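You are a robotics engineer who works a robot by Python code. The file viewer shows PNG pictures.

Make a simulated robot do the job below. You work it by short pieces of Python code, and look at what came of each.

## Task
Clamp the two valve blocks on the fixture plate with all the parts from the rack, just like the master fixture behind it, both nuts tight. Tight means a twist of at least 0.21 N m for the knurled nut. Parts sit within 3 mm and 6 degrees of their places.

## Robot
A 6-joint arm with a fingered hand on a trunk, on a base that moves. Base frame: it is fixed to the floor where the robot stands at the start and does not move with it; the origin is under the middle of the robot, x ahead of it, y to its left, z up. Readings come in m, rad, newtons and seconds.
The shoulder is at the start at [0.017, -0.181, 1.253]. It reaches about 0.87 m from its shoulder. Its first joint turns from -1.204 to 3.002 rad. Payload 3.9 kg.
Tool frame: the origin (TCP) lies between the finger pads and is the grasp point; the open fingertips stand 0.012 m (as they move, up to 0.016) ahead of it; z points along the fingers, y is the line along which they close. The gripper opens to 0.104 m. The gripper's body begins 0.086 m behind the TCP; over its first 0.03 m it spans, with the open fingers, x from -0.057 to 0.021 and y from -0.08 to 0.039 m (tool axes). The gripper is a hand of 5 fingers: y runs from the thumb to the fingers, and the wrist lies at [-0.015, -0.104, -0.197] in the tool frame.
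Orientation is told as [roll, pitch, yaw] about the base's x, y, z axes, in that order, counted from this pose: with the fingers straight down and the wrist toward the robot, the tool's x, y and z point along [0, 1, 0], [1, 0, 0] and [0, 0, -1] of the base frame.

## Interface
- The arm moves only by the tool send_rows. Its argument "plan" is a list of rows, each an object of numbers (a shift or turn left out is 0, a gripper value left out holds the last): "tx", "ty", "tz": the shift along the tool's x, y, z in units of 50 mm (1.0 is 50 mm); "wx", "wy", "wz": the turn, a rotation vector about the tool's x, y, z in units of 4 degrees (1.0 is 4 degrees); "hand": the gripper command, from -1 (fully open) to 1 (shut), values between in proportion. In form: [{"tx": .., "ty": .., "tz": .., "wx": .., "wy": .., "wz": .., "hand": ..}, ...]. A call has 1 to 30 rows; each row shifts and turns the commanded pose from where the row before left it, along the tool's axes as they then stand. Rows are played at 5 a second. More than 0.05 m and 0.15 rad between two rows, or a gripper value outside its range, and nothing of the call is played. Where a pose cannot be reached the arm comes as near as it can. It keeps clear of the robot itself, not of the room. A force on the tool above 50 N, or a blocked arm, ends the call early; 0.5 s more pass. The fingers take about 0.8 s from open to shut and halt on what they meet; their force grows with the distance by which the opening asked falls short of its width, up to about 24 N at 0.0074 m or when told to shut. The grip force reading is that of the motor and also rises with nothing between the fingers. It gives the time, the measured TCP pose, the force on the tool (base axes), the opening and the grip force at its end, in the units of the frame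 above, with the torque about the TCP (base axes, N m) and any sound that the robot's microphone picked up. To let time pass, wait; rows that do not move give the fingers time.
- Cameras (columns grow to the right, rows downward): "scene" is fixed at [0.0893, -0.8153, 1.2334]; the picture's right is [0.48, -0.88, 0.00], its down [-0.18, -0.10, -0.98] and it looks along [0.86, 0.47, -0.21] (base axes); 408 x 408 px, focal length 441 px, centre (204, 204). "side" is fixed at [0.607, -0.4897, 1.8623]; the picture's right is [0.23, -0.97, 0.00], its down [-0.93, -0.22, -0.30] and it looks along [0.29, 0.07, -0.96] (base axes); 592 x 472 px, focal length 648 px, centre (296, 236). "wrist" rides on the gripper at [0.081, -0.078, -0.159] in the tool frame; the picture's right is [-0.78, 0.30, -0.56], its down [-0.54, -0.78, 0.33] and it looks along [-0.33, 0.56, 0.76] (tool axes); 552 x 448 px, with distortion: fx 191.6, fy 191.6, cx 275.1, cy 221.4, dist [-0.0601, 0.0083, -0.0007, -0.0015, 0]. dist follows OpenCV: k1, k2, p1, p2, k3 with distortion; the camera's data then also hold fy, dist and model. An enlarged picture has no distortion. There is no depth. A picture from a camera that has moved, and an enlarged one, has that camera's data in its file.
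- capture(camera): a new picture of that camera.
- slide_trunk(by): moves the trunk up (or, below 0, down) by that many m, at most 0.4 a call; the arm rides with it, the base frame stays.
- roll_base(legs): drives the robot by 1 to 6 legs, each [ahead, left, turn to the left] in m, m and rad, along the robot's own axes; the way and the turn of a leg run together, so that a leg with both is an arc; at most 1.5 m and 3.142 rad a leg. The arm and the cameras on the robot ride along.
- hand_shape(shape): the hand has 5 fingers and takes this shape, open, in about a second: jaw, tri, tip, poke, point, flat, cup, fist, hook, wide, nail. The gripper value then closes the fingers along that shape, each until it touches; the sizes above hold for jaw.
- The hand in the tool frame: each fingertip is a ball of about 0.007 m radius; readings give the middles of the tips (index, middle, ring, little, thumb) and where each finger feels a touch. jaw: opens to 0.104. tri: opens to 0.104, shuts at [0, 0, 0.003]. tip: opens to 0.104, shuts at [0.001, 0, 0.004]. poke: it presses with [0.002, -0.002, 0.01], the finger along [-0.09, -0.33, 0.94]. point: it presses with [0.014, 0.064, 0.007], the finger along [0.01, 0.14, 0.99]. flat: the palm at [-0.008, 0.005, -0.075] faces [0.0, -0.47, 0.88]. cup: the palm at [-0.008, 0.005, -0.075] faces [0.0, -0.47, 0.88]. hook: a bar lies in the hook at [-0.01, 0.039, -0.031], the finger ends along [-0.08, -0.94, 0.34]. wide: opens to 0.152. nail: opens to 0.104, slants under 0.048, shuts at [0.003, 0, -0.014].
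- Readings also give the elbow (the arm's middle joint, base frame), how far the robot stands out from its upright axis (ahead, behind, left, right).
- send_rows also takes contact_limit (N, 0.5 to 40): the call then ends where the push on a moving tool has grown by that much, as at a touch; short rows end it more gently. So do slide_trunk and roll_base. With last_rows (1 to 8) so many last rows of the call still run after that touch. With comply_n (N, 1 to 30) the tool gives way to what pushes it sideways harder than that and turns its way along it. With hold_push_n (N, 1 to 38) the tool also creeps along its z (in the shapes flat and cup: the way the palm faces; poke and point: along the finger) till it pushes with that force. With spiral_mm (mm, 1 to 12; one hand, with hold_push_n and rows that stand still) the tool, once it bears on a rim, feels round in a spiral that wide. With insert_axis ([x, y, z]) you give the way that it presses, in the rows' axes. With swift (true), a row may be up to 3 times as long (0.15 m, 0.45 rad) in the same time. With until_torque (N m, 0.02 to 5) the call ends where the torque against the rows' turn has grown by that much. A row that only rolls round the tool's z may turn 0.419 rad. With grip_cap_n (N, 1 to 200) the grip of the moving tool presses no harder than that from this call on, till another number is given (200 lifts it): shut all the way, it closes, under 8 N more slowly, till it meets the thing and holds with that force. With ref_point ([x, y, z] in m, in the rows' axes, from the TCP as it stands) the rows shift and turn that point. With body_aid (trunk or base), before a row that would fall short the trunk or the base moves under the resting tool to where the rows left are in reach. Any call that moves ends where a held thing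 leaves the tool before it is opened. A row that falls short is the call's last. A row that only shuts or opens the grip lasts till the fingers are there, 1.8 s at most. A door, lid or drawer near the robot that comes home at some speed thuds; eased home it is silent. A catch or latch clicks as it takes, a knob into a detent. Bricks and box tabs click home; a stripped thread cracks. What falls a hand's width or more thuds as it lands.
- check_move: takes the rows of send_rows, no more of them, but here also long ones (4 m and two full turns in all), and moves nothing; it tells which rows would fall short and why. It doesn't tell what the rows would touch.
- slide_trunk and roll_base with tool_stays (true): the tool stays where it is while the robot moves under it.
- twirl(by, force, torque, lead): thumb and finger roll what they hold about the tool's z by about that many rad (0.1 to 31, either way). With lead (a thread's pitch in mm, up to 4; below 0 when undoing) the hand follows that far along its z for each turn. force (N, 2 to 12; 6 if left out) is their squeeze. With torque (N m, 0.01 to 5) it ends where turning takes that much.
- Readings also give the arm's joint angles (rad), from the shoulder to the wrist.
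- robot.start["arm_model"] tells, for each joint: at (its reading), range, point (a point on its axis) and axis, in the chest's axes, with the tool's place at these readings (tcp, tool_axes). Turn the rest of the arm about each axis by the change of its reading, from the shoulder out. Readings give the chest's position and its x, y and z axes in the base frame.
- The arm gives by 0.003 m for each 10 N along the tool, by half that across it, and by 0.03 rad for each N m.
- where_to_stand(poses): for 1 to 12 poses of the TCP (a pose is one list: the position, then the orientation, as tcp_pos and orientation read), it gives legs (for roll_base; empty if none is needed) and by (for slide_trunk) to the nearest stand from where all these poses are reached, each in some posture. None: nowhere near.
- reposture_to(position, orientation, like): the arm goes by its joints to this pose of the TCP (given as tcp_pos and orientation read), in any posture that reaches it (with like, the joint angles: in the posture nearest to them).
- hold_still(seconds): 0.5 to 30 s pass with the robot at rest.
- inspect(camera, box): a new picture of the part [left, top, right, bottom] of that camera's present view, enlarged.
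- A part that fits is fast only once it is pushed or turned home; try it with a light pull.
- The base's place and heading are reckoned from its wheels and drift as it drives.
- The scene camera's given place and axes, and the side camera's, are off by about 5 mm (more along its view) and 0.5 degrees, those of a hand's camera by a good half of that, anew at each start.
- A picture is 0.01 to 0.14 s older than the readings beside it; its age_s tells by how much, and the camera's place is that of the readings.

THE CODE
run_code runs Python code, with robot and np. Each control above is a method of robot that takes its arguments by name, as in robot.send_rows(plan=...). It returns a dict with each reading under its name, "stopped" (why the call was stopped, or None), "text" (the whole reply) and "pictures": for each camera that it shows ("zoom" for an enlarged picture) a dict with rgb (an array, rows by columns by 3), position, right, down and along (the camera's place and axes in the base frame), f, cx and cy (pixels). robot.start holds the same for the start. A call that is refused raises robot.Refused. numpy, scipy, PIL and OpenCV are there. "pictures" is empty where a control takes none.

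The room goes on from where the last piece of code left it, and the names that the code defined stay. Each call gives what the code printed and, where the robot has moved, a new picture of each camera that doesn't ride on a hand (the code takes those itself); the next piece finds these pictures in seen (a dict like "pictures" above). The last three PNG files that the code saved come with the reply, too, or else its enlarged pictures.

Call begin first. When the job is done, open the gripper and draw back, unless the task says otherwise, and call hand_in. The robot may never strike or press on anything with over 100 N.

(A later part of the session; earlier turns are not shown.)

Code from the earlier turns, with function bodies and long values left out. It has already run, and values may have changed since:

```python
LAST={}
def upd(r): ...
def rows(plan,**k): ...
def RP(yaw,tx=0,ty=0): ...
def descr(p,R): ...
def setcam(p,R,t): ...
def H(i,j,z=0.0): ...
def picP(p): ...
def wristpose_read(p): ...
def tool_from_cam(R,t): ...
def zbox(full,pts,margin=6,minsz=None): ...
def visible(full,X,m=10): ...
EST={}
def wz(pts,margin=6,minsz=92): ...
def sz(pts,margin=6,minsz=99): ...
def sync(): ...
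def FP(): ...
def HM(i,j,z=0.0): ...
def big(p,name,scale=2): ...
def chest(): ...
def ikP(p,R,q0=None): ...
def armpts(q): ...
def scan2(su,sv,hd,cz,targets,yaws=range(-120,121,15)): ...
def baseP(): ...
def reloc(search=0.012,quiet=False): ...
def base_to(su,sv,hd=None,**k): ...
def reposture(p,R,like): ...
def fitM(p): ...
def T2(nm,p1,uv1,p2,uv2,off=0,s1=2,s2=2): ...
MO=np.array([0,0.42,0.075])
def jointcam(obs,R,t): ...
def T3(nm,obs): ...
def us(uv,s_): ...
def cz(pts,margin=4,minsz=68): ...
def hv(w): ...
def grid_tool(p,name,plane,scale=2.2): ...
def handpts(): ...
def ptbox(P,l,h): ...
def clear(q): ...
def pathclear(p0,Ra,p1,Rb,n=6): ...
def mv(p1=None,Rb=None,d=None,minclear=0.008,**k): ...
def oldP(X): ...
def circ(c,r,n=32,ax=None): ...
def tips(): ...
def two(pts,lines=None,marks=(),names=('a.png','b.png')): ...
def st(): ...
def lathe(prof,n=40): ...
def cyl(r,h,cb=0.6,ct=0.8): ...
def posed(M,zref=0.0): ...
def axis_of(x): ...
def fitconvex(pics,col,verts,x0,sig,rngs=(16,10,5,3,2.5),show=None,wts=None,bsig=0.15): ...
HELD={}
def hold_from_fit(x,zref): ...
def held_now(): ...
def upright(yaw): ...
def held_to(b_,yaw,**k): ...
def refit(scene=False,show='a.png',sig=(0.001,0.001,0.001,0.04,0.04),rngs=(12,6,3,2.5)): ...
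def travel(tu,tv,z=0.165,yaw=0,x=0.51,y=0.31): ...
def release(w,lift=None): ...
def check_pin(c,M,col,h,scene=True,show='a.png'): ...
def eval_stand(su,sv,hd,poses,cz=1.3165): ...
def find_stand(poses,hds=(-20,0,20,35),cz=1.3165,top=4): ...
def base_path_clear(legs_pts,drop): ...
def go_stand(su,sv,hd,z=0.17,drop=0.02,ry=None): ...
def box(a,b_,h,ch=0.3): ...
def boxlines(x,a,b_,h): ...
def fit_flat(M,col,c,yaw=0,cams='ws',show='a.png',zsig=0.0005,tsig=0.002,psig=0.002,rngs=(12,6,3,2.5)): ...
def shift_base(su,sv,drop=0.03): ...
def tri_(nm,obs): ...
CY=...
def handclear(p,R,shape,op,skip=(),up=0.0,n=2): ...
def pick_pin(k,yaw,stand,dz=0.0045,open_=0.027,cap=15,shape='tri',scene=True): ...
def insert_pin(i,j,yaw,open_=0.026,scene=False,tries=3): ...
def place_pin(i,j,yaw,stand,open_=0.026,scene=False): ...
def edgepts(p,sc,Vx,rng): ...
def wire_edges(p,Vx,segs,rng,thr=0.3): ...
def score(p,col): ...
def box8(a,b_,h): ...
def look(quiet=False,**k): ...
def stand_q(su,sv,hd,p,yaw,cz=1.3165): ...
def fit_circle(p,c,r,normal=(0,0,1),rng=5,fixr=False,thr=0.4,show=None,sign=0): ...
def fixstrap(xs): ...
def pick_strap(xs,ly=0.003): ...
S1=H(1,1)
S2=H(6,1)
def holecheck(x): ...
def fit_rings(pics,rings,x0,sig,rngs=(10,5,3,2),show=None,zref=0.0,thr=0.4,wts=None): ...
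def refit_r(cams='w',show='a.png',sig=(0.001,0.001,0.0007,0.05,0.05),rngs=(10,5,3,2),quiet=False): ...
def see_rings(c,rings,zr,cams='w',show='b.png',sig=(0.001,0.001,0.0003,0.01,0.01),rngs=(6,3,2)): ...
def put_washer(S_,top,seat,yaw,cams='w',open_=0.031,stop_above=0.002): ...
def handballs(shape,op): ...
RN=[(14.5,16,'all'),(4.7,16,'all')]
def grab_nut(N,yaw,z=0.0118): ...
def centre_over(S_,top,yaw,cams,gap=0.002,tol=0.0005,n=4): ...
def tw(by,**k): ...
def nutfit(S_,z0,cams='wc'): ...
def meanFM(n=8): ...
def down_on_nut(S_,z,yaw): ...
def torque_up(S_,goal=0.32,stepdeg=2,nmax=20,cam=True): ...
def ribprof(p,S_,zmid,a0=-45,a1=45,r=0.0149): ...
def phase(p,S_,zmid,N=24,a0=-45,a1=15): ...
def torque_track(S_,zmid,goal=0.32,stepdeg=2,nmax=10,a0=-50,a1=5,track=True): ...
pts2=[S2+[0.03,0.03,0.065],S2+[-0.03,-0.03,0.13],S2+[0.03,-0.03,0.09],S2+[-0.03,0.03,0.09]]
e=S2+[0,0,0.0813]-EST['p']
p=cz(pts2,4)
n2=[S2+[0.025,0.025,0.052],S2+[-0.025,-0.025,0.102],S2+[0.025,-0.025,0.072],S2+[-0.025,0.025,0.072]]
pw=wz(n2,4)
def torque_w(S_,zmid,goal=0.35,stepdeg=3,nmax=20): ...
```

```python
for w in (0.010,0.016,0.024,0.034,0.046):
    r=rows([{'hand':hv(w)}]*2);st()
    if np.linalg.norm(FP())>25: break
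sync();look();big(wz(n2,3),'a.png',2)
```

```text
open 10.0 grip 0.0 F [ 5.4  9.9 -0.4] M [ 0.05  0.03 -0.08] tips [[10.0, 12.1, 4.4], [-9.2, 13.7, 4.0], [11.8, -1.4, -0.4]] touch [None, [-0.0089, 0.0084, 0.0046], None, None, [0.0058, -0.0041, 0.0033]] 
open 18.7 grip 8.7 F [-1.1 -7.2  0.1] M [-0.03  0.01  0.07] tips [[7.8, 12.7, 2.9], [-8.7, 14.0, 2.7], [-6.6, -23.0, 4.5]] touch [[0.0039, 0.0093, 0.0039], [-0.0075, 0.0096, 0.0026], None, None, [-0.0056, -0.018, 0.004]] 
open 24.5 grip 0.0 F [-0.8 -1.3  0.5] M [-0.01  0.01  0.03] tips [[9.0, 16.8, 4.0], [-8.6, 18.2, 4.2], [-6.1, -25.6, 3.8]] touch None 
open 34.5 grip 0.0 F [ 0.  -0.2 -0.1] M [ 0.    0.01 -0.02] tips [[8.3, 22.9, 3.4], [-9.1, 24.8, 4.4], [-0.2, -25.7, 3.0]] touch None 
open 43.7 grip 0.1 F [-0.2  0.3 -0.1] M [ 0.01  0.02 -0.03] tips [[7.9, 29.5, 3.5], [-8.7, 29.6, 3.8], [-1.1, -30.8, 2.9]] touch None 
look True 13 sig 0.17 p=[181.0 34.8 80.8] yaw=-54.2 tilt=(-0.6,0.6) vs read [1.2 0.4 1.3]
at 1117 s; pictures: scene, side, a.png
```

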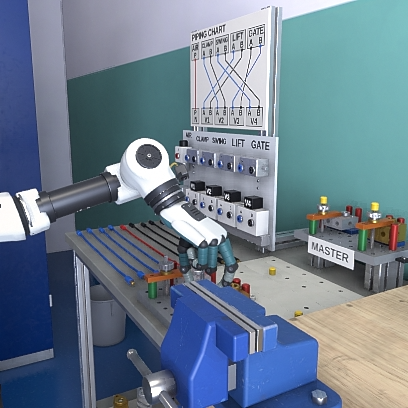

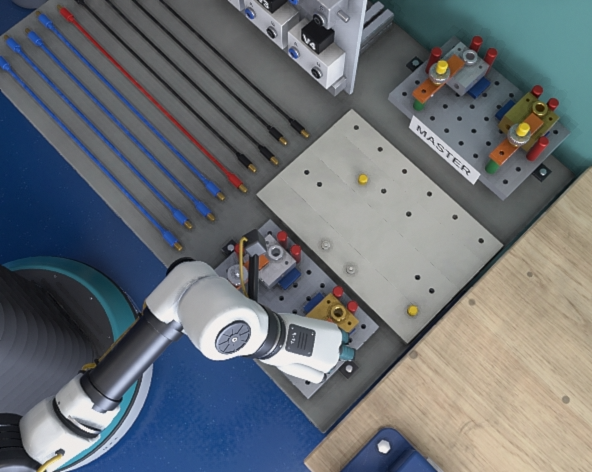

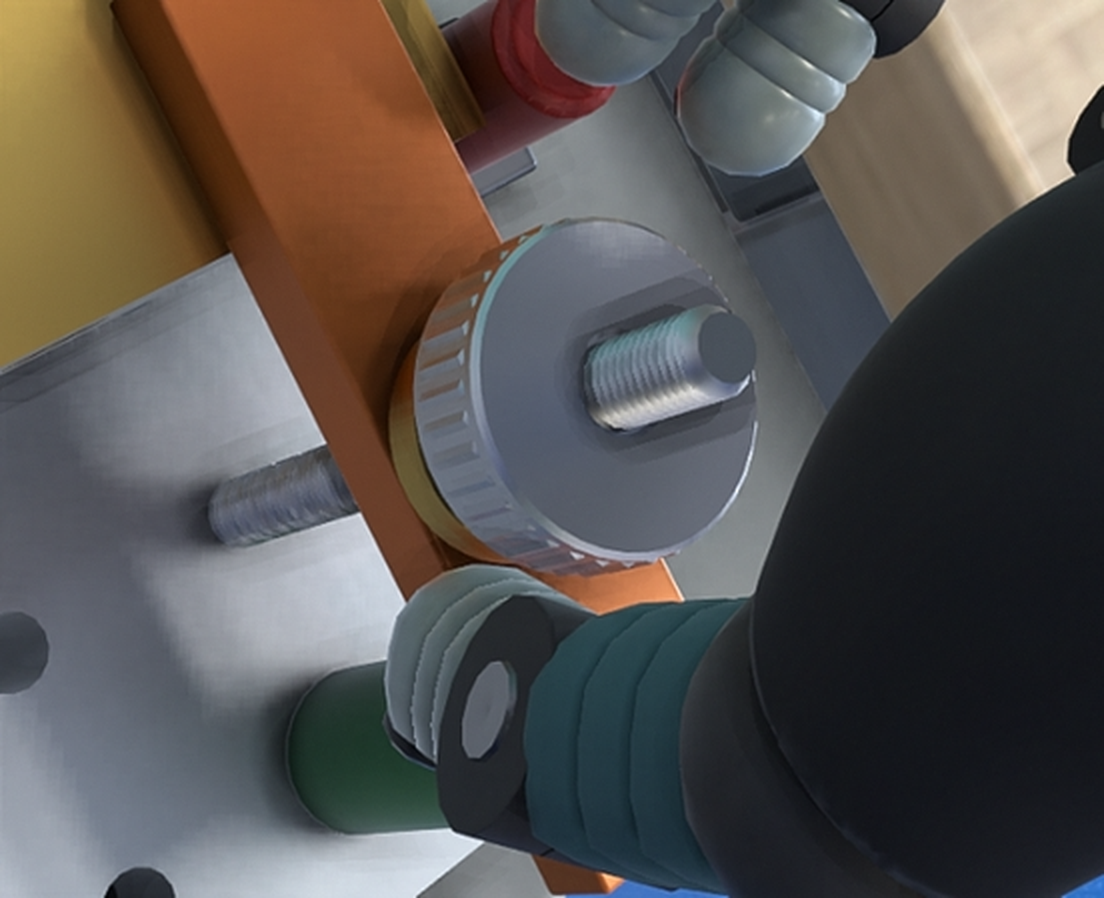

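```python
mv(S2+[0,0,0.081],step=0.002,contact_limit=3);look(quiet=True)
b_,ax=see_rings(S2+[0,0,0.0635],RN,0.016,cams='w',sig=(0.0002,0.0002,0.002,0.005,0.005),rngs=(14,8,4,2))
rows([{'hand':hv(0.040)}]*2)
down_on_nut(S2,0.0755,-20)
rows([{'hand':hv(0.031)},{'hand':hv(0.026)},{'hand':1},{'hand':1},{'hand':1}],grip_cap_n=200);st();look()
m=torque_w(S2,0.074,goal=0.30,stepdeg=2.5,nmax=8);st();big(wz(n2,4),'a.png',2)
```

```text
Traceback (most recent call last):
  File "code132", line 1, in <module>
    mv(S2+[0,0,0.081],step=0.002,contact_limit=3);look(quiet=True)
    ~~^^^^^^^^^^^^^^^^^^^^^^^^^^^^^^^^^^^^^^^^^^^
  File "code29", line 25, in mv
    return _mv0(pt,Rb,**k)
  File "code17", line 67, in mv
    if not any(x in k for x in ('hold_push_n','comply_n')): raise RuntimeError('off target: %s / %s'%(descr(pm,Rm),r['text']))
                                                            ^^^^^^^^^^^^^^^^^^^^^^^^^^^^^^^^^^^^^^^^^^^^^^^^^^^^^^^^^^^^^^^^^^
RuntimeError: off target: p=[176.9 26.1 75.4] yaw=-54.1 tilt=(0.3,0.1) / clock: 1117.5
tcp_pos: [0.7141, -0.4734, 0.9432]
orientation: [0.002, 0.006, -1.519]
wrist_force: [-0.9, 0.2, 0.8]
moment: [-0.04, -0.03, -0.01]
opening: 0.0437
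grasp_force: 0.1
shape: tri
fingertips: [[0.0079, 0.0295, 0.0035], [-0.0087, 0.0296, 0.0038], [-0.0252, -0.0073, -0.0547], [-0.0364, -0.0077, -0.0619], [-0.0011, -0.0308, 0.0029]]
joint angles: [0.159, 0.698, 0.0, 1.648, 0.171, -1.417, 0.979]
elbow: [0.4766, -0.1549, 1.0728]
joints allow a turn about the tool's z of: [1.745, -2.094]
trunk travel left (down, up): [-0.42, 0.037]
robot x, y, heading: [0.6234, 0.2175, -0.577]
stands out: [0.498, 0.313, 0.284, 0.594]
chest position: [0.5973, 0.2281, 1.3164]
chest axes: [[0.8388, -0.5444, -0.0049], [0.5444, 0.8388, 0.0037], [0.0021, -0.0058, 1.0]]
at 1118 s; pictures: scene, side
```

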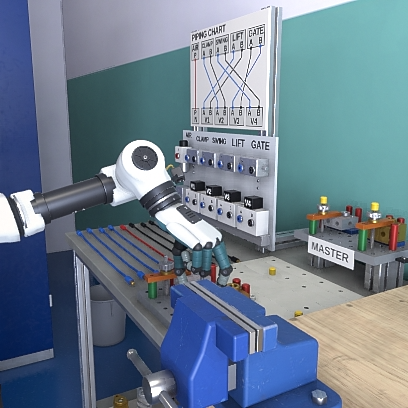

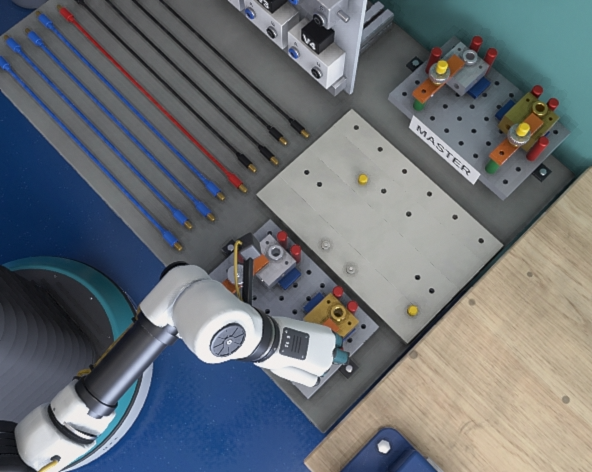

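```python
look();st()
mv(S2+[0,0,0.081],step=0.002,contact_limit=3);look()
b_,ax=see_rings(S2+[0,0,0.0635],RN,0.016,cams='w',sig=(0.0002,0.0002,0.002,0.005,0.005),rngs=(14,8,4,2))
assert np.hypot(*(EST['p']-S2)[:2])<0.002
rows([{'hand':hv(0.040)}]*2)
down_on_nut(S2,0.0755,-20);st()
```

```text
look True 13 sig 0.16 p=[177.9 25.5 76.8] yaw=-54.2 tilt=(0.0,0.1) vs read [0.4 1.1 0.5]
open 43.7 grip 0.1 F [ 0.3 -0.9  0.8] M [ 0.05 -0.02 -0.01] tips [[7.9, 29.5, 3.5], [-8.7, 29.6, 3.8], [-1.1, -30.8, 2.9]] touch None 
look True 13 sig 0.17 p=[180.6 30.0 80.8] yaw=-54.2 tilt=(0.1,0.1) vs read [0.5 0.9 0.1]
part base [180.19  29.93  63.53] lean [ 0.14 -0.53] ([127], 0.47)
look True 14 sig 0.13 p=[179.5 30.5 75.2] yaw=-20.2 tilt=(-0.0,0.3) vs read [0.9 1.  0.2]
open 39.3 grip 0.0 F [-0.4 -0.7  0.7] M [ 0.04  0.01 -0.01] tips [[8.9, 27.2, 3.7], [-9.0, 27.2, 4.3], [-0.9, -27.6, 3.3]] touch None
at 1124 s; pictures: scene, side, b.png
```

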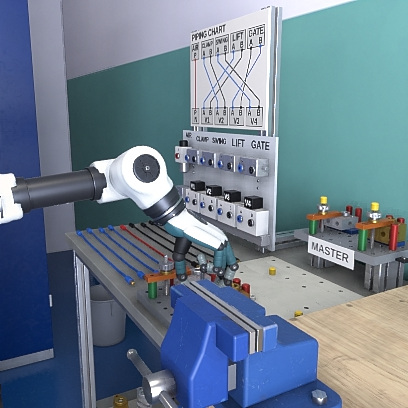

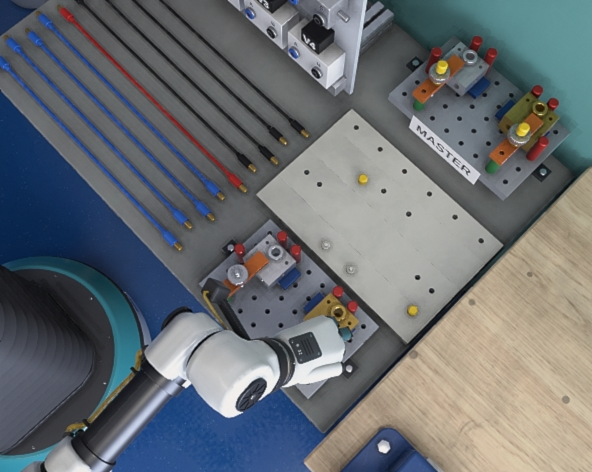

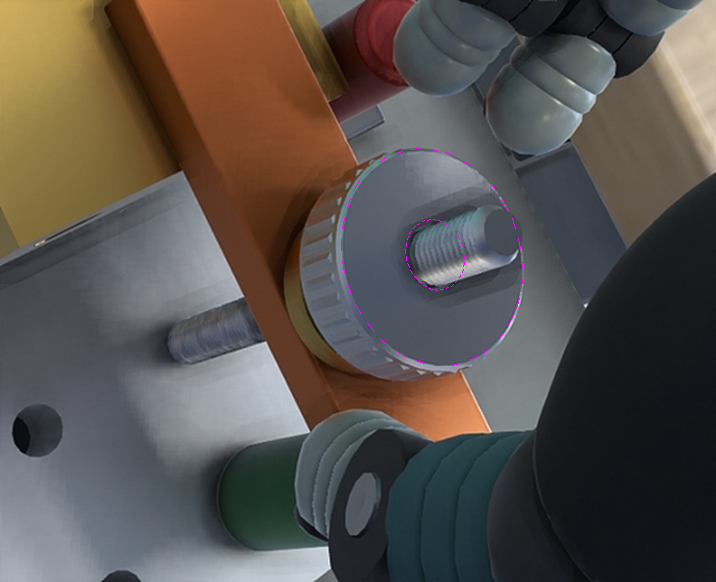

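```python
rows([{'hand':hv(0.031)},{'hand':hv(0.026)},{'hand':1},{'hand':1},{'hand':1}],grip_cap_n=200);st();look()
m=torque_w(S2,0.074,goal=0.31,stepdeg=2.5,nmax=8);st();big(wz(n2,4),'a.png',2)
```

```text
open 23.1 grip 24.3 F [-0.7 -1.3 -0. ] M [0.01 0.02 0.02] tips [[8.9, 18.2, 2.6], [-8.6, 17.8, 2.6], [-0.1, -18.2, 1.3]] touch [[0.0069, 0.0137, 0.0029], [-0.008, 0.0134, 0.0037], None, None, [-0.0003, -0.0127, 0.0022]] 
look True 15 sig 0.08 p=[179.8 28.9 75.0] yaw=-20.1 tilt=(0.1,0.4) vs read [-0.   0.   0.4]
2.5 M0 0.11 Mz 0.123 lag 2.2 (4) F [-1.8 -1.9 -0.2] grip 24.3 [179.4  29.   75.3] None 
5.0 M0 0.13 Mz 0.167 lag 3.9 (4) F [-1.8 -2.1  0.1] grip 24.2 [179.6  29.1  75.6] None 
7.5 M0 0.18 Mz 0.200 lag 6.5 (4) F [-0.6 -3.5  0. ] grip 23.9 [179.9  29.   75.4] None 
10.0 M0 0.23 Mz 0.157 lag 9.6 (4) F [-2.6 -1.8 -0. ] grip 24.0 [178.1  30.5  75.1] None 
12.5 M0 0.08 Mz 0.023 lag 12.7 (4) F [-7.2 -0.2 -0.1] grip 23.7 [177.2  31.   75.3] None 
15.0 M0 -0.05 Mz -0.030 lag 16.2 (4) F [-8.2  0.5  0.1] grip 24.2 [176.8  31.3  75.5] None 
17.5 M0 -0.01 Mz -0.033 lag 18.8 (4) F [-7.5  1.4  0.1] grip 23.5 [176.8  31.5  75.4] None 
20.0 M0 0.02 Mz 0.020 lag 21.3 (4) F [-7.9  0.8  0.1] grip 24.1 [176.7  31.8  75.2] None 
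open 21.3 grip 24.1 F [-7.7  1.   0.1] M [-0.01  0.01  0.07] tips [[9.6, 15.5, 2.3], [-7.3, 18.7, 2.0], [-0.9, -18.5, 3.3]] touch [[0.0067, 0.0127, 0.0028], [-0.0078, 0.015, 0.0031], None, None, [-0.0009, -0.014, 0.0028]]
at 1142 s; pictures: scene, side, a.png
```

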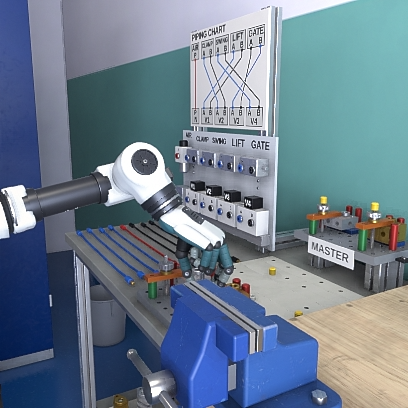

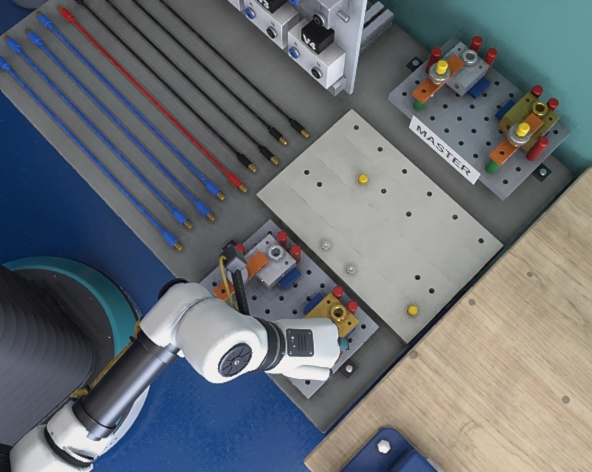

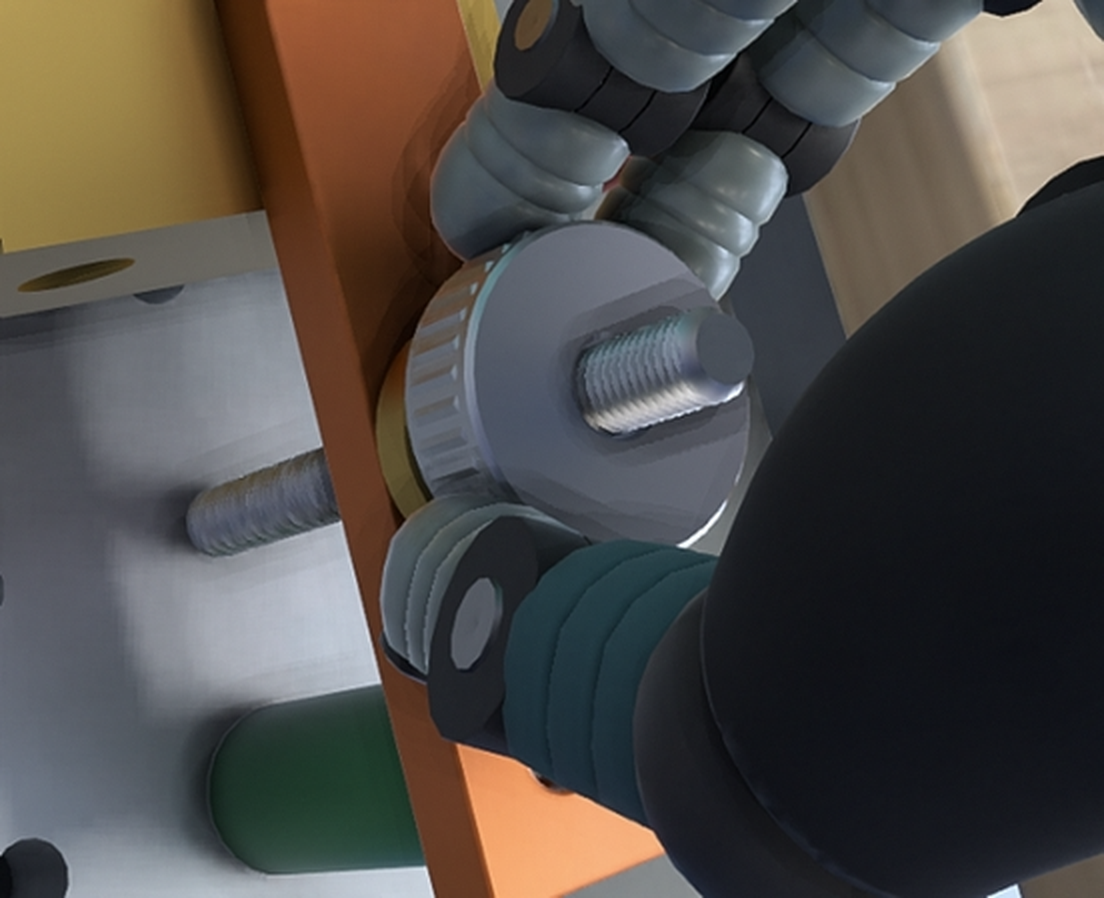

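```python
for w in (0.024,0.032,0.042): rows([{'hand':hv(w)}]*2)
st();sync()
rows([{'tz':-0.04},{'tx':0.0}]);sync();look()
mv(S2+[0,0,0.079],step=0.002,contact_limit=3);look()
assert np.hypot(*(EST['p']-S2)[:2])<0.002
rows([{'hand':hv(0.040)}]*2)
down_on_nut(S2,0.0760,-36);st()
rows([{'hand':hv(0.031)},{'hand':hv(0.026)},{'hand':1},{'hand':1},{'hand':1}],grip_cap_n=200);st();look()
m=torque_w(S2,0.074,goal=0.30,stepdeg=3,nmax=7);st();big(wz(n2,4),'a.png',2)
```

```text
open 42.7 grip 0.2 F [ 0.   0.3 -0.2] M [ 0.01 -0.01  0.01] tips [[9.3, 27.7, 3.2], [-8.8, 27.8, 4.4], [-0.3, -29.8, 3.1]] touch None 
look True 13 sig 0.15 p=[179.5 30.9 77.0] yaw=-39.9 tilt=(0.1,0.4) vs read [0.7 1.1 0.4]
look True 13 sig 0.16 p=[179.3 29.4 78.7] yaw=-39.9 tilt=(0.1,0.4) vs read [-0.5  0.2 -0.2]
look True 13 sig 0.15 p=[179.9 30.3 75.7] yaw=-36.0 tilt=(0.1,-0.1) vs read [ 0.   0.3 -0.5]
open 40.3 grip 0.1 F [ 0.7 -0.5  0.7] M [-0.03  0.04  0.01] tips [[8.8, 26.5, 3.7], [-9.5, 27.1, 4.0], [-0.2, -28.6, 3.1]] touch None 
open 24.3 grip 23.9 F [-1.1 -1.5  0.1] M [-0.05 -0.02 -0.02] tips [[8.9, 18.6, 2.4], [-9.0, 18.1, 3.7], [1.4, -18.0, 1.8]] touch [[0.0076, 0.0137, 0.004], [-0.0059, 0.0146, 0.0027], None, None, [-0.0002, -0.0143, 0.0025]] 
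look True 13 sig 0.15 p=[179.4 29.1 75.6] yaw=-36.0 tilt=(0.1,-0.2) vs read [ 0.7 -0.2 -0. ]
3 M0 0.01 Mz -0.010 lag 3.0 (4) F [-1.6 -1.6 -0. ] grip 23.8 [179.   29.4  75.7] None 
6 M0 0.05 Mz 0.120 lag 5.6 (4) F [-1.3 -2.2  0.2] grip 24.0 [179.2  29.4  76.1] None 
9 M0 0.19 Mz 0.180 lag 8.0 (4) F [-2.3 -2.6  0.1] grip 23.6 [178.8  29.5  76.3] None 
12 M0 0.22 Mz 0.260 lag 10.8 (5) F [-1.7 -2.1  0. ] grip 24.1 [178.5  29.9  76.3] None 
15 M0 0.31 Mz 0.313 lag 12.6 (4) F [-3.7 -1.1  0.1] grip 24.4 [178.6  30.1  76.4] None 
open 21.9 grip 24.4 F [-3.6 -1.1  0.1] M [-0.    0.02  0.33] tips [[8.9, 16.6, 3.7], [-10.2, 18.3, 2.6], [0.4, -17.8, 2.0]] touch [[0.0061, 0.0139, 0.0044], [-0.0077, 0.0136, 0.003], None, None, [0.0003, -0.0137, 0.0025]]
at 1165 s; pictures: scene, side, a.png
```

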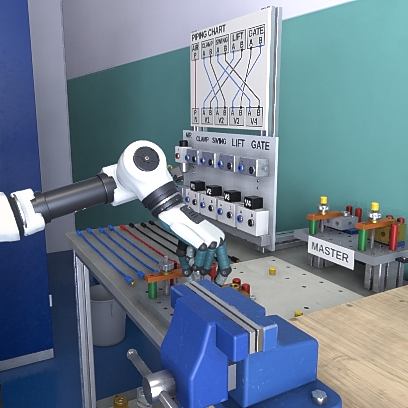

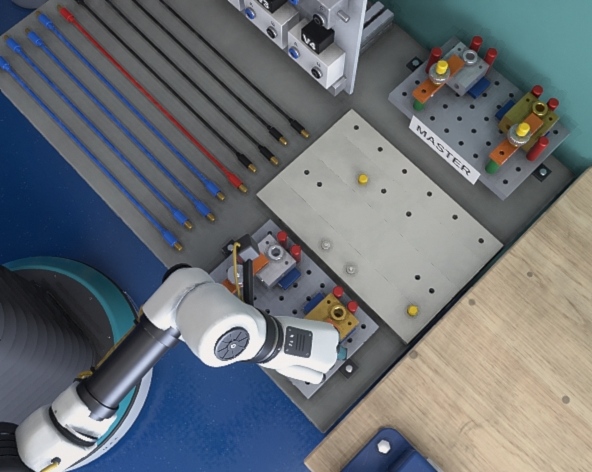

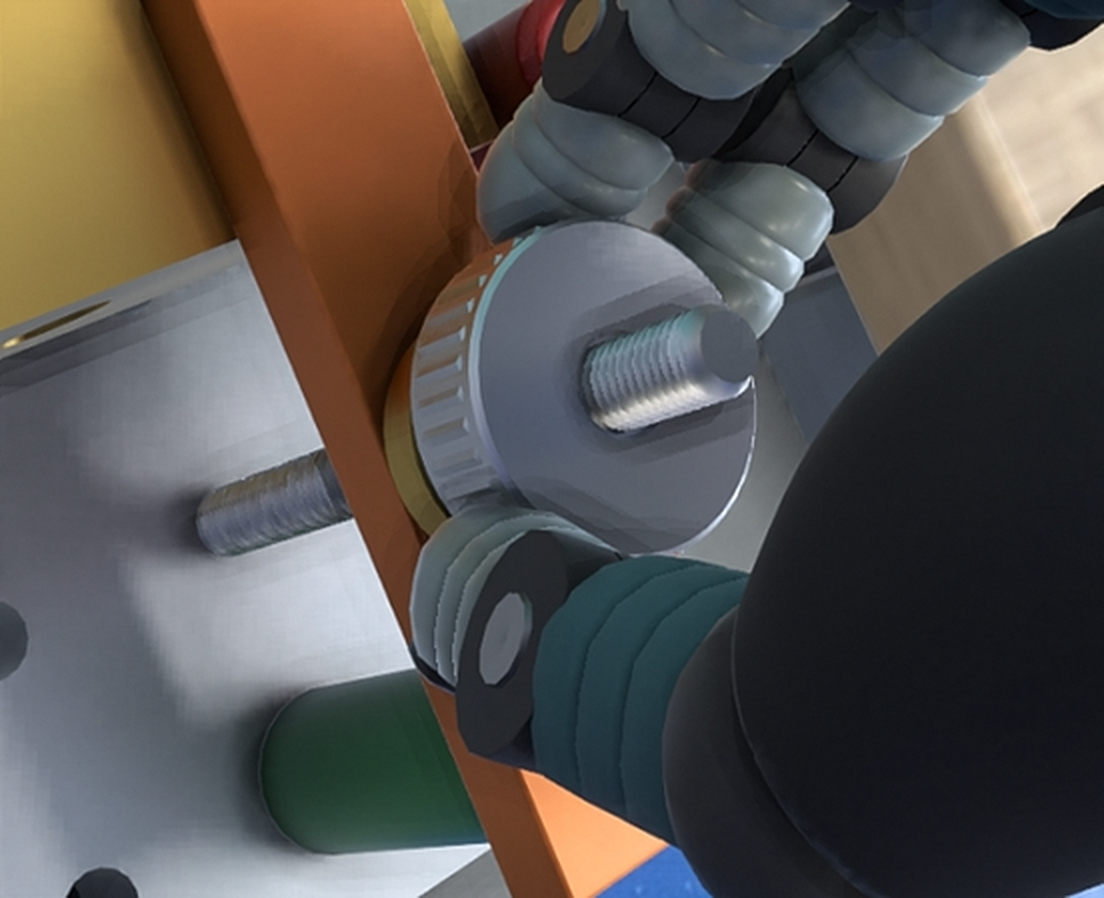

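```python
print(meanFM(3))
for w in (0.024,0.032,0.042): rows([{'hand':hv(w)}]*2)
st();sync()
rows([{'tz':-0.04},{'tx':0.0}]);sync();look()
mv(d=(0,0,0.06),step=0.01,contact_limit=4);look()
b_,ax=see_rings(S2+[0,0,0.0635],RN,0.016,cams='w',sig=(0.0002,0.0002,0.002,0.005,0.005),rngs=(14,8,4,2))
del CY['nut1'],CY['nut2'];CY['nutL']=(0.03,0.03,0.015,0.068);CY['nutR']=(0.18,0.03,0.015,0.080)
C1=np.array([0.041,0.2917,-0.002]);C2=np.array([0.2458,0.1903,-0.002])
for nm,C in (('cap1',C1),('cap2',C2)):
    for yaw in (-60,-45,-30,-15,0,15):
        print(nm,yaw,handclear(C+[0,0,0.0115],RP(yaw),'tip',26,skip=(nm,),up=0.05,n=2))
for yaw in (-30,-15,0):
    print(yaw,'C1',find_stand([(C1+[0,0,0.0135],yaw),(C1+[0,0,0.1],yaw)],hds=(0,15),top=2),'C2',find_stand([(C2+[0,0,0.0135],yaw),(C2+[0,0,0.1],yaw)],hds=(0,15),top=2))
mp=[MO+[0.0,0.0,0.03],MO+[0.21,0.06,0.11],MO+[0.21,0.0,0.03],MO+[0.0,0.06,0.11]]
big(cz([MO+S1+[0.03,0.03,0.03],MO+S1+[-0.03,-0.03,0.10]],6),'c.png',2);big(cz([MO+S2+[0.03,0.03,0.04],MO+S2+[-0.03,-0.03,0.11]],6),'a.png',2)
```

```text
(array([-3.8557, -1.0257,  0.09  ]), array([ 0.0277, -0.0059,  0.2833]), np.float64(0.02054804667656325))
open 42.2 grip 0.0 F [ 0.1 -0.1 -0. ] M [ 0.01 -0.01  0.03] tips [[8.1, 28.7, 4.0], [-9.6, 27.8, 4.0], [0.0, -28.1, 3.3]] touch None 
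look True 13 sig 0.16 p=[180.3 29.8 78.0] yaw=-51.1 tilt=(0.0,-0.3) vs read [0.8 0.3 0. ]
look True 14 sig 0.10 p=[179.9 29.9 137.8] yaw=-51.0 tilt=(0.0,-0.4) vs read [0.5 0.4 0.2]
part base [180.26  29.76  63.12] lean [0.18 0.04] ([115], 0.17)
cap1 -60 [(72.7, 'mplate', 11), (81.8, 'mstrapL', 12)]
cap1 -45 [(67.4, 'mplate', 11), (74.9, 'mstrapL', 11)]
cap1 -30 [(64.4, 'mplate', 11), (70.7, 'mstrapL', 11)]
cap1 -15 [(63.3, 'mplate', 10), (69.4, 'mstrapL', 10)]
cap1 0 [(64.4, 'mplate', 10), (70.4, 'mstrapL', 10)]
cap1 15 [(63.5, 'mplate', 24), (69.4, 'mstrapL', 18)]
cap2 -60 [(2.6, 'bench', 16), (42.4, 'red64', 4)]
cap2 -45 [(2.2, 'bench', 19), (39.9, 'red64', 4)]
cap2 -30 [(2.5, 'bench', 19), (41.4, 'red64', 4)]
cap2 -15 [(4.4, 'bench', 19), (44.0, 'brassR', 4)]
cap2 0 [(8.5, 'bench', 19), (49.6, 'brassR', 4)]
cap2 15 [(9.6, 'bench', 25), (57.7, 'brassR', 4)]
-30 C1 [(0.435, -0.167, -0.357, 15.0, 0.46, 0.061), (0.435, -0.183, -0.357, 15.0, 0.47, 0.062)] C2 [(0.45, -0.114, -0.357, 0.0, 0.55, 0.054), (0.45, -0.194, -0.357, 0.0, 0.54, 0.06)]
-15 C1 [(0.435, -0.105, -0.357, 15.0, 0.47, 0.06), (0.435, -0.121, -0.357, 15.0, 0.5, 0.059)] C2 [(0.45, -0.034, -0.357, 0.0, 0.47, 0.054), (0.45, -0.034, -0.41, 0.0, 0.46, 0.062)]
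0 C1 [(0.435, -0.074, -0.36, 15.0, 0.46, 0.062), (0.435, -0.09, -0.357, 15.0, 0.49, 0.06)] C2 [(0.417, -0.194, -0.357, 0.0, 0.53, 0.042), (0.416, -0.114, -0.41, 0.0, 0.45, 0.042)]
at 1173 s; pictures: scene, side, b.png, c.png, a.png
```

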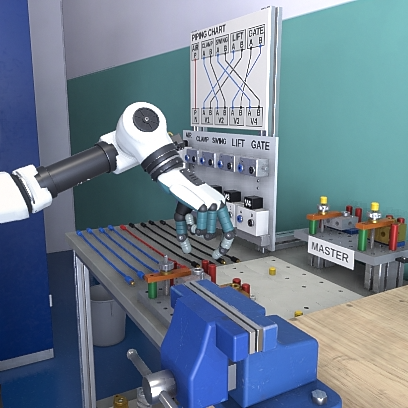

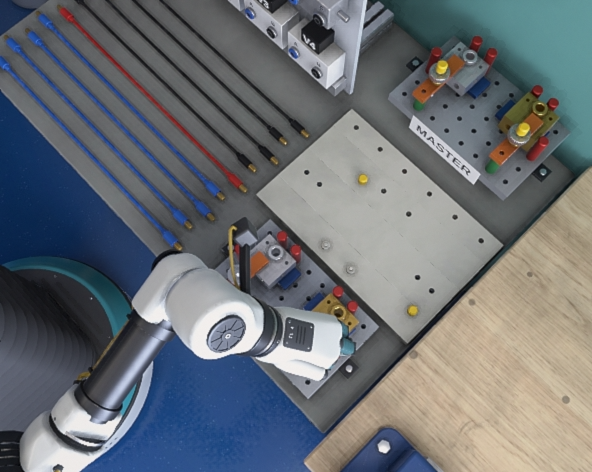

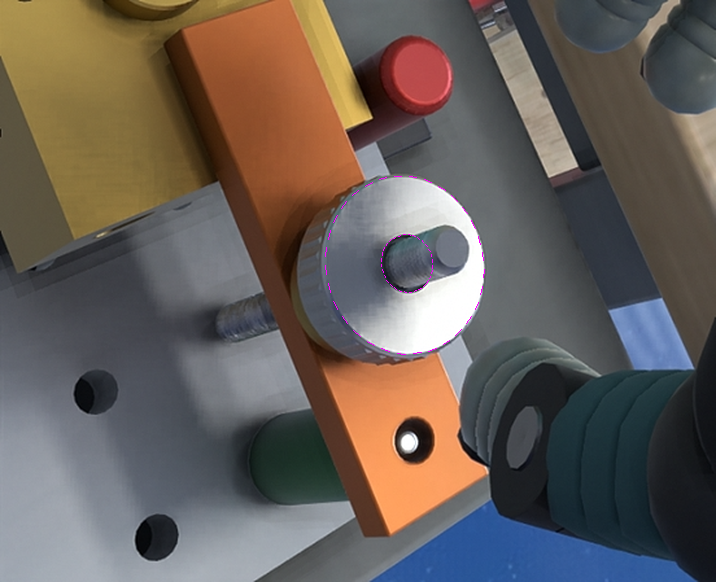

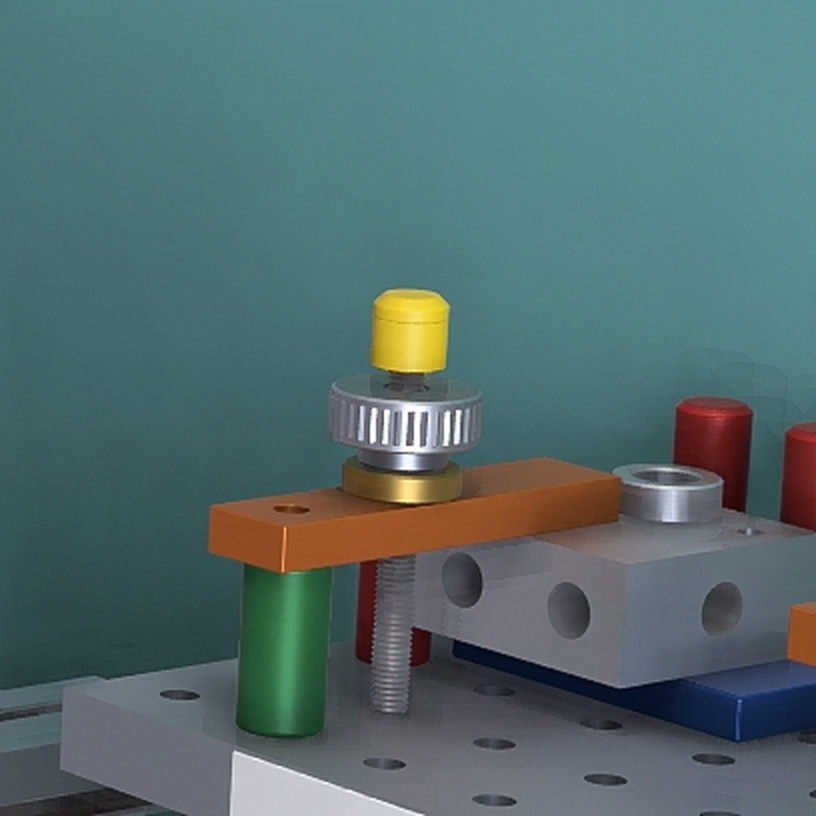

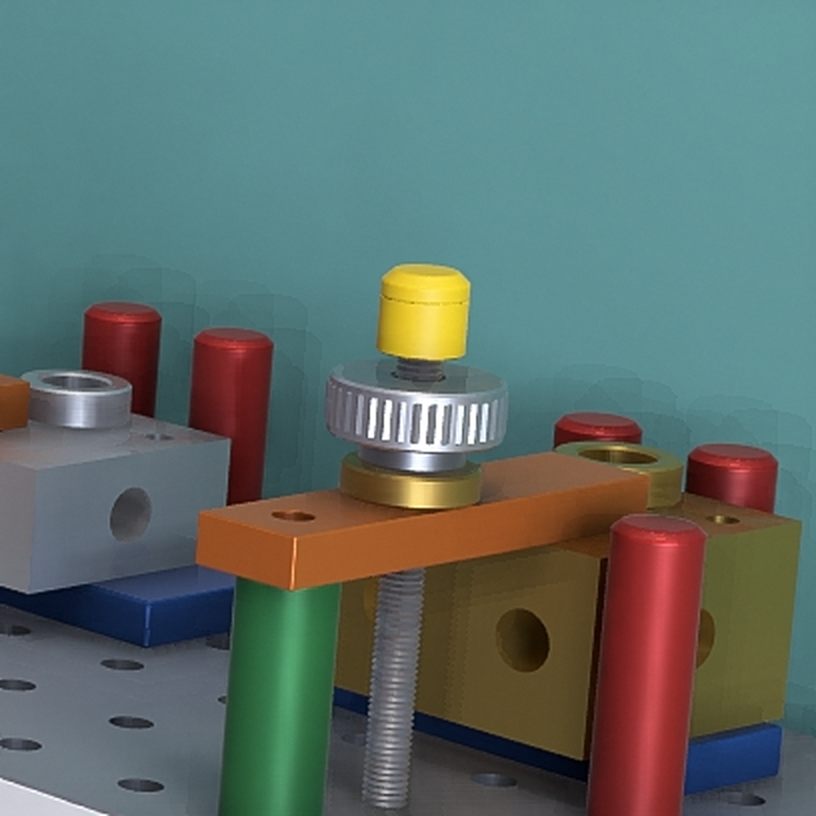

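```python
for hd in (0,15):
  for su in (-0.10,-0.15,-0.20,-0.25):
    for sv in (-0.365,):
        f=lambda P,ys,z,z2:[tuple(np.round(eval_stand(su,sv,hd,[(P+[0,0,z],y),(P+[0,0,z2],y)]),2).tolist()) for y in ys]
        print(hd,su,sv,'C1',f(C1,(-30,-15),0.013,0.1),'C2',f(C2,(0,),0.013,0.1),'S1',f(S1,(-40,-20),0.083,0.13),'S2',f(S2,(-60,-40),0.096,0.14))
```

```text
0 -0.1 -0.365 C1 [(0.13, 0.09), (0.17, 0.09)] C2 [(0.6, 0.04)] S1 [(-1, 0), (-1, 0)] S2 [(0.18, 0.16), (0.21, 0.17)]
0 -0.15 -0.365 C1 [(0.18, 0.09), (0.25, 0.08)] C2 [(0.57, 0.04)] S1 [(-1, 0), (-1, 0)] S2 [(0.1, 0.16), (0.18, 0.17)]
0 -0.2 -0.365 C1 [(0.19, 0.09), (0.26, 0.08)] C2 [(0.49, 0.04)] S1 [(0.06, 0.17), (0.2, 0.17)] S2 [(0.09, 0.17), (0.26, 0.14)]
0 -0.25 -0.365 C1 [(0.18, 0.09), (0.24, 0.09)] C2 [(0.36, 0.04)] S1 [(0.24, 0.17), (0.21, 0.17)] S2 [(0.16, 0.17), (0.32, 0.15)]
15 -0.1 -0.365 C1 [(0.39, 0.07), (0.46, 0.06)] C2 [(0.65, 0.0)] S1 [(-1, 0), (-1, 0)] S2 [(-1, 0), (0.05, 0.05)]
15 -0.15 -0.365 C1 [(0.43, 0.06), (0.48, 0.06)] C2 [(0.72, 0.04)] S1 [(0.18, 0.17), (0.09, 0.17)] S2 [(0.03, 0.06), (-1, 0)]
15 -0.2 -0.365 C1 [(0.44, 0.07), (0.49, 0.06)] C2 [(-1, 0)] S1 [(0.11, 0.17), (0.03, 0.17)] S2 [(-1, 0), (-1, 0)]
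15 -0.25 -0.365 C1 [(0.43, 0.07), (0.48, 0.07)] C2 [(-1, 0)] S1 [(0.08, 0.17), (-1, 0)] S2 [(-1, 0), (-1, 0)]
at 1173 s; pictures: none, as the robot has not moved
```

```python
go_stand(-0.25,-0.367,0)
print(baseP(),EST['p'])
upd(robot.hand_shape(shape='tip'));sync()
rows([{'hand':hv(0.026)}]*3);st()
mv(C1+[0,0,0.10],RP(-15));look()
MC=cyl(7.4,15,0.4,2.0)
x=check_pin(C1,MC,'yellow',0.015,scene=True)
```

```text
base [-0.253 -0.368  0.009] p=[30.3 141.6 170.5] yaw=-45.3 tilt=(-0.1,0.3)
(np.float64(-0.2508869597392957), np.float64(-0.3667225048848764), np.float64(0.06973111190454118)) [0.0311 0.1421 0.1714]
open 24.7 grip 0.1 F [0.2 0.1 0. ] M [-0.04  0.02 -0.02] tips [[-0.1, 20.4, 3.8], [-8.7, -3.9, -47.4], [0.4, -21.1, 2.9]] touch None 
look True 14 sig 0.04 p=[39.9 291.7 98.5] yaw=-15.3 tilt=(-0.1,-0.2) vs read [-0.1 -0.   0. ]
pin at [ 40.61 292.27  -2.4 ] lean [ 0.01 -0.38] ([118, 76], 0.16, array([ 0.37, -0.09]))
at 1184 s; pictures: scene, side, a.png
```

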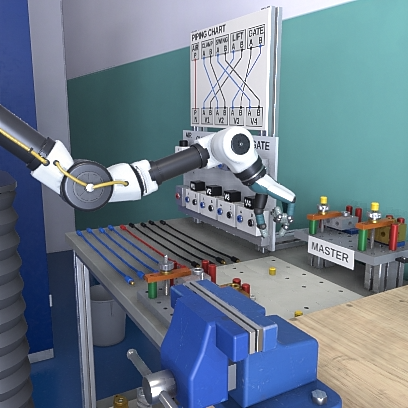

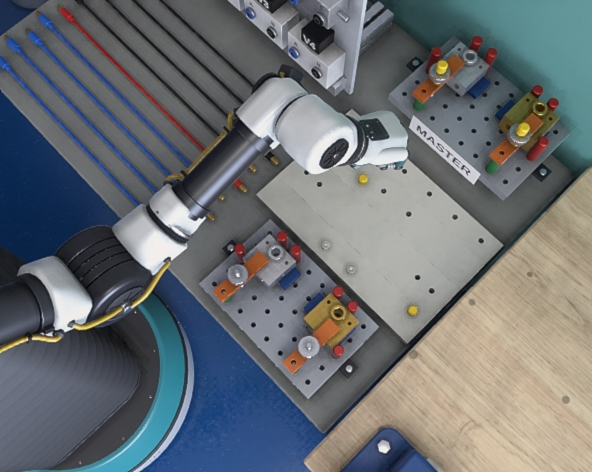

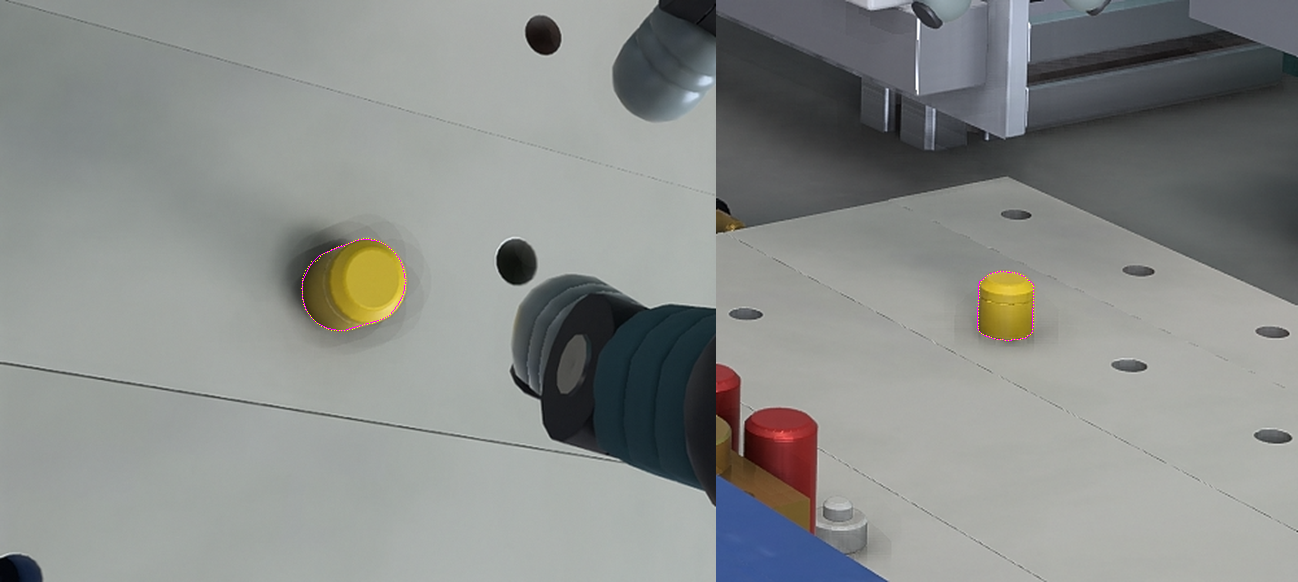

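```python
def down_on_cap(C,yaw,z=0.0112):
    R=RP(yaw);p=np.r_[C[:2],0]-R@[0.0004,0,0]
    mv(p+[0,0,0.055],R,step=0.02);look(quiet=True)
    r=mv(p+[0,0,0.030],R,step=0.006,contact_limit=2.5);look()
    assert not r['stopped']
    x=check_pin(C,MC,'yellow',0.015,scene=False);p[:2]=x[:2]-(R@[0.0004,0,0])[:2]
    r=mv(p+[0,0,z+0.003],R,step=0.004,contact_limit=2.5);look()
    e=p+[0,0,z]-EST['p'];r=mv(d=e*[0.7,0.7,1],step=0.0015,contact_limit=2);look();st()
    x=check_pin(C,MC,'yellow',0.015,scene=True);print('cap in tool',(EST['R'].T@(x[:3]-EST['p'])*1000).round(1));return x
C1=np.array([0.0406,0.2922,-0.002])
x=down_on_cap(C1,-15)
```

```text
look True 13 sig 0.09 p=[40.5 292.5 30.7] yaw=-14.8 tilt=(0.1,-0.0) vs read [-0.2 -0.8 -0.4]
pin at [ 40.4  292.1   -2.17] lean [-0.21 -0.36] ([149], 0.19, array([0.48]))
look True 13 sig 0.10 p=[41.7 291.4 13.2] yaw=-14.9 tilt=(0.1,-0.1) vs read [-0.9 -0.6  0.6]
look True 10 sig 0.10 p=[40.9 292.2 12.0] yaw=-14.9 tilt=(0.1,-0.1) vs read [-0.7 -0.8  0.4]
open 24.7 grip 0.1 F [-0.6 -1.   0.4] M [ 0.02 -0.01  0.  ] tips [[-0.1, 20.4, 3.8], [-8.7, -3.9, -47.4], [0.4, -21.1, 2.9]] touch None 
pin at [ 40.58 292.32  -2.46] lean [-0.31 -0.49] ([160, 76], 0.24, array([ 0.49, -0.29]))
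cap in tool [ 0.4  0.  14.4]
at 1188 s; pictures: scene, side, a.png
```

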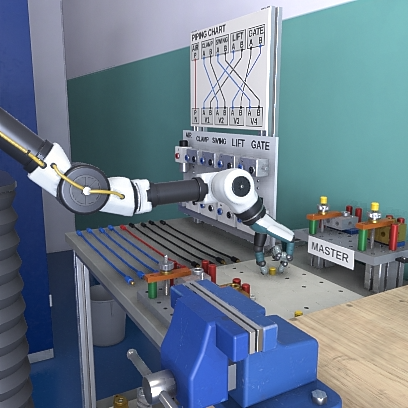

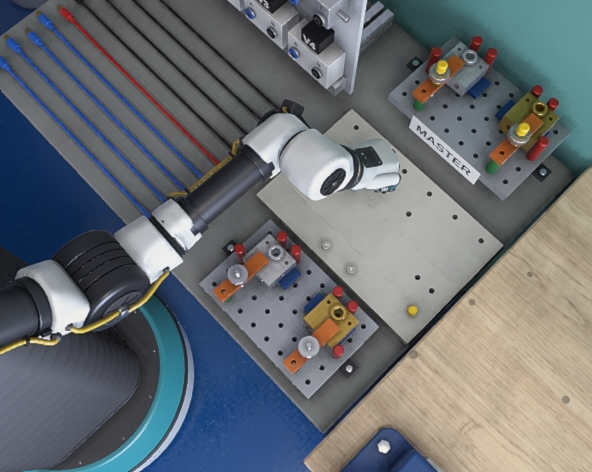

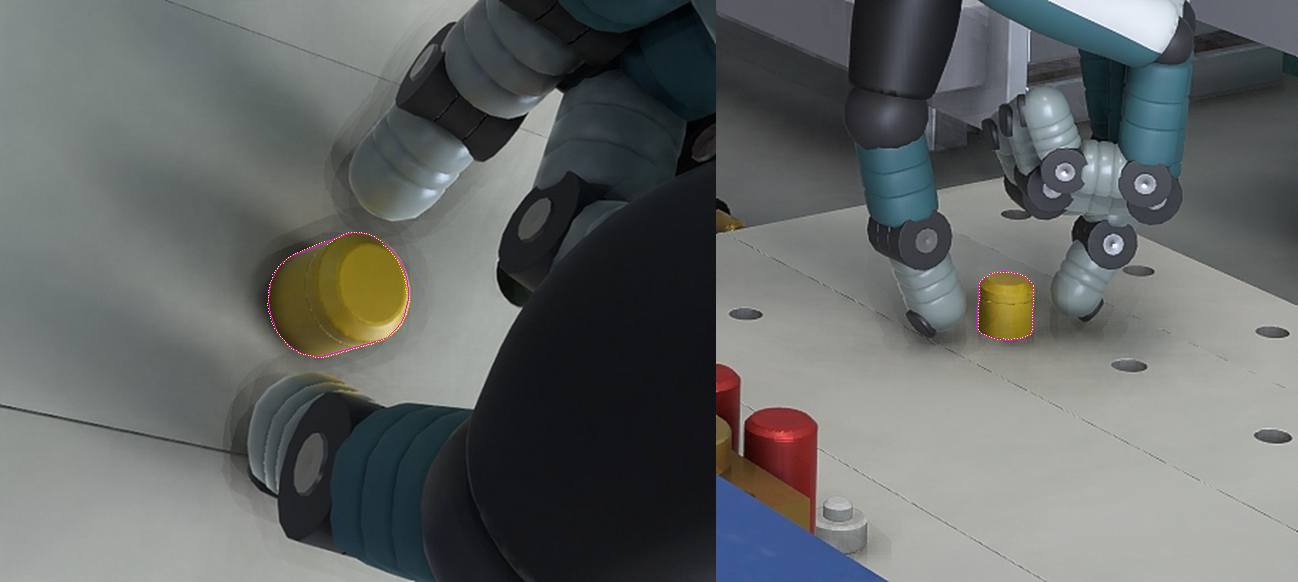

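```python
def close_cap(C,cap=7):
    rows([{'hand':hv(0.020)},{'hand':hv(0.017)},{'hand':hv(0.0145)},{'hand':hv(0.012)},{'hand':1},{'hand':1},{'hand':1}],grip_cap_n=cap);st();look(quiet=True)
    HELD.clear();HELD.update(M=MC,col='yellow',h=0.015,zref=0.009,b=EST['R'].T@(C-EST['p']),ax=EST['R'].T@np.array([0,0,1.]))
    refit(scene=True,show='b.png')
    mv(d=(0,0,0.016),step=0.004,contact_limit=4);st();look();refit(scene=True)
mv(d=(0,0,-0.001),step=0.001,contact_limit=2);look()
close_cap(C1)
```

```text
look True 11 sig 0.10 p=[40.6 292.7 11.1] yaw=-14.8 tilt=(0.1,-0.0) vs read [-0.1 -0.7  0.5]
open 17.2 grip 6.7 F [-0.3  0.   0. ] M [ 0.01 -0.04  0.01] tips [[1.4, 12.7, 2.7], [-8.2, -2.4, -59.2], [0.5, -11.6, 2.4]] touch [[0.001, 0.008, 0.0026], None, None, None, [0.0015, -0.006, 0.0021]] 
held base [ 41.03 293.87  -1.8 ] lean [-1.24 -3.02] in tool [-0.1  1.7 12.9] ([130, 62], 0.23, array([ 0.5, -0.2]))
open 17.2 grip 6.8 F [-0.1  0.   0.1] M [0.   0.01 0.04] tips [[1.4, 12.7, 2.7], [-8.6, -2.0, -58.4], [0.5, -11.6, 2.4]] touch [[0.0012, 0.0076, 0.0019], None, None, None, [0.0008, -0.0069, 0.002]] 
look True 13 sig 0.09 p=[40.5 291.9 27.1] yaw=-14.8 tilt=(0.1,-0.0) vs read [-1.2 -0.9  0.7]
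held base [ 41.04 293.43  14.2 ] lean [-1.12 -2.91] in tool [-0.1  1.6 12.9] ([129, 62], 0.18, array([ 0.35, -0.14]))
at 1192 s; pictures: scene, side, b.png, a.png
```

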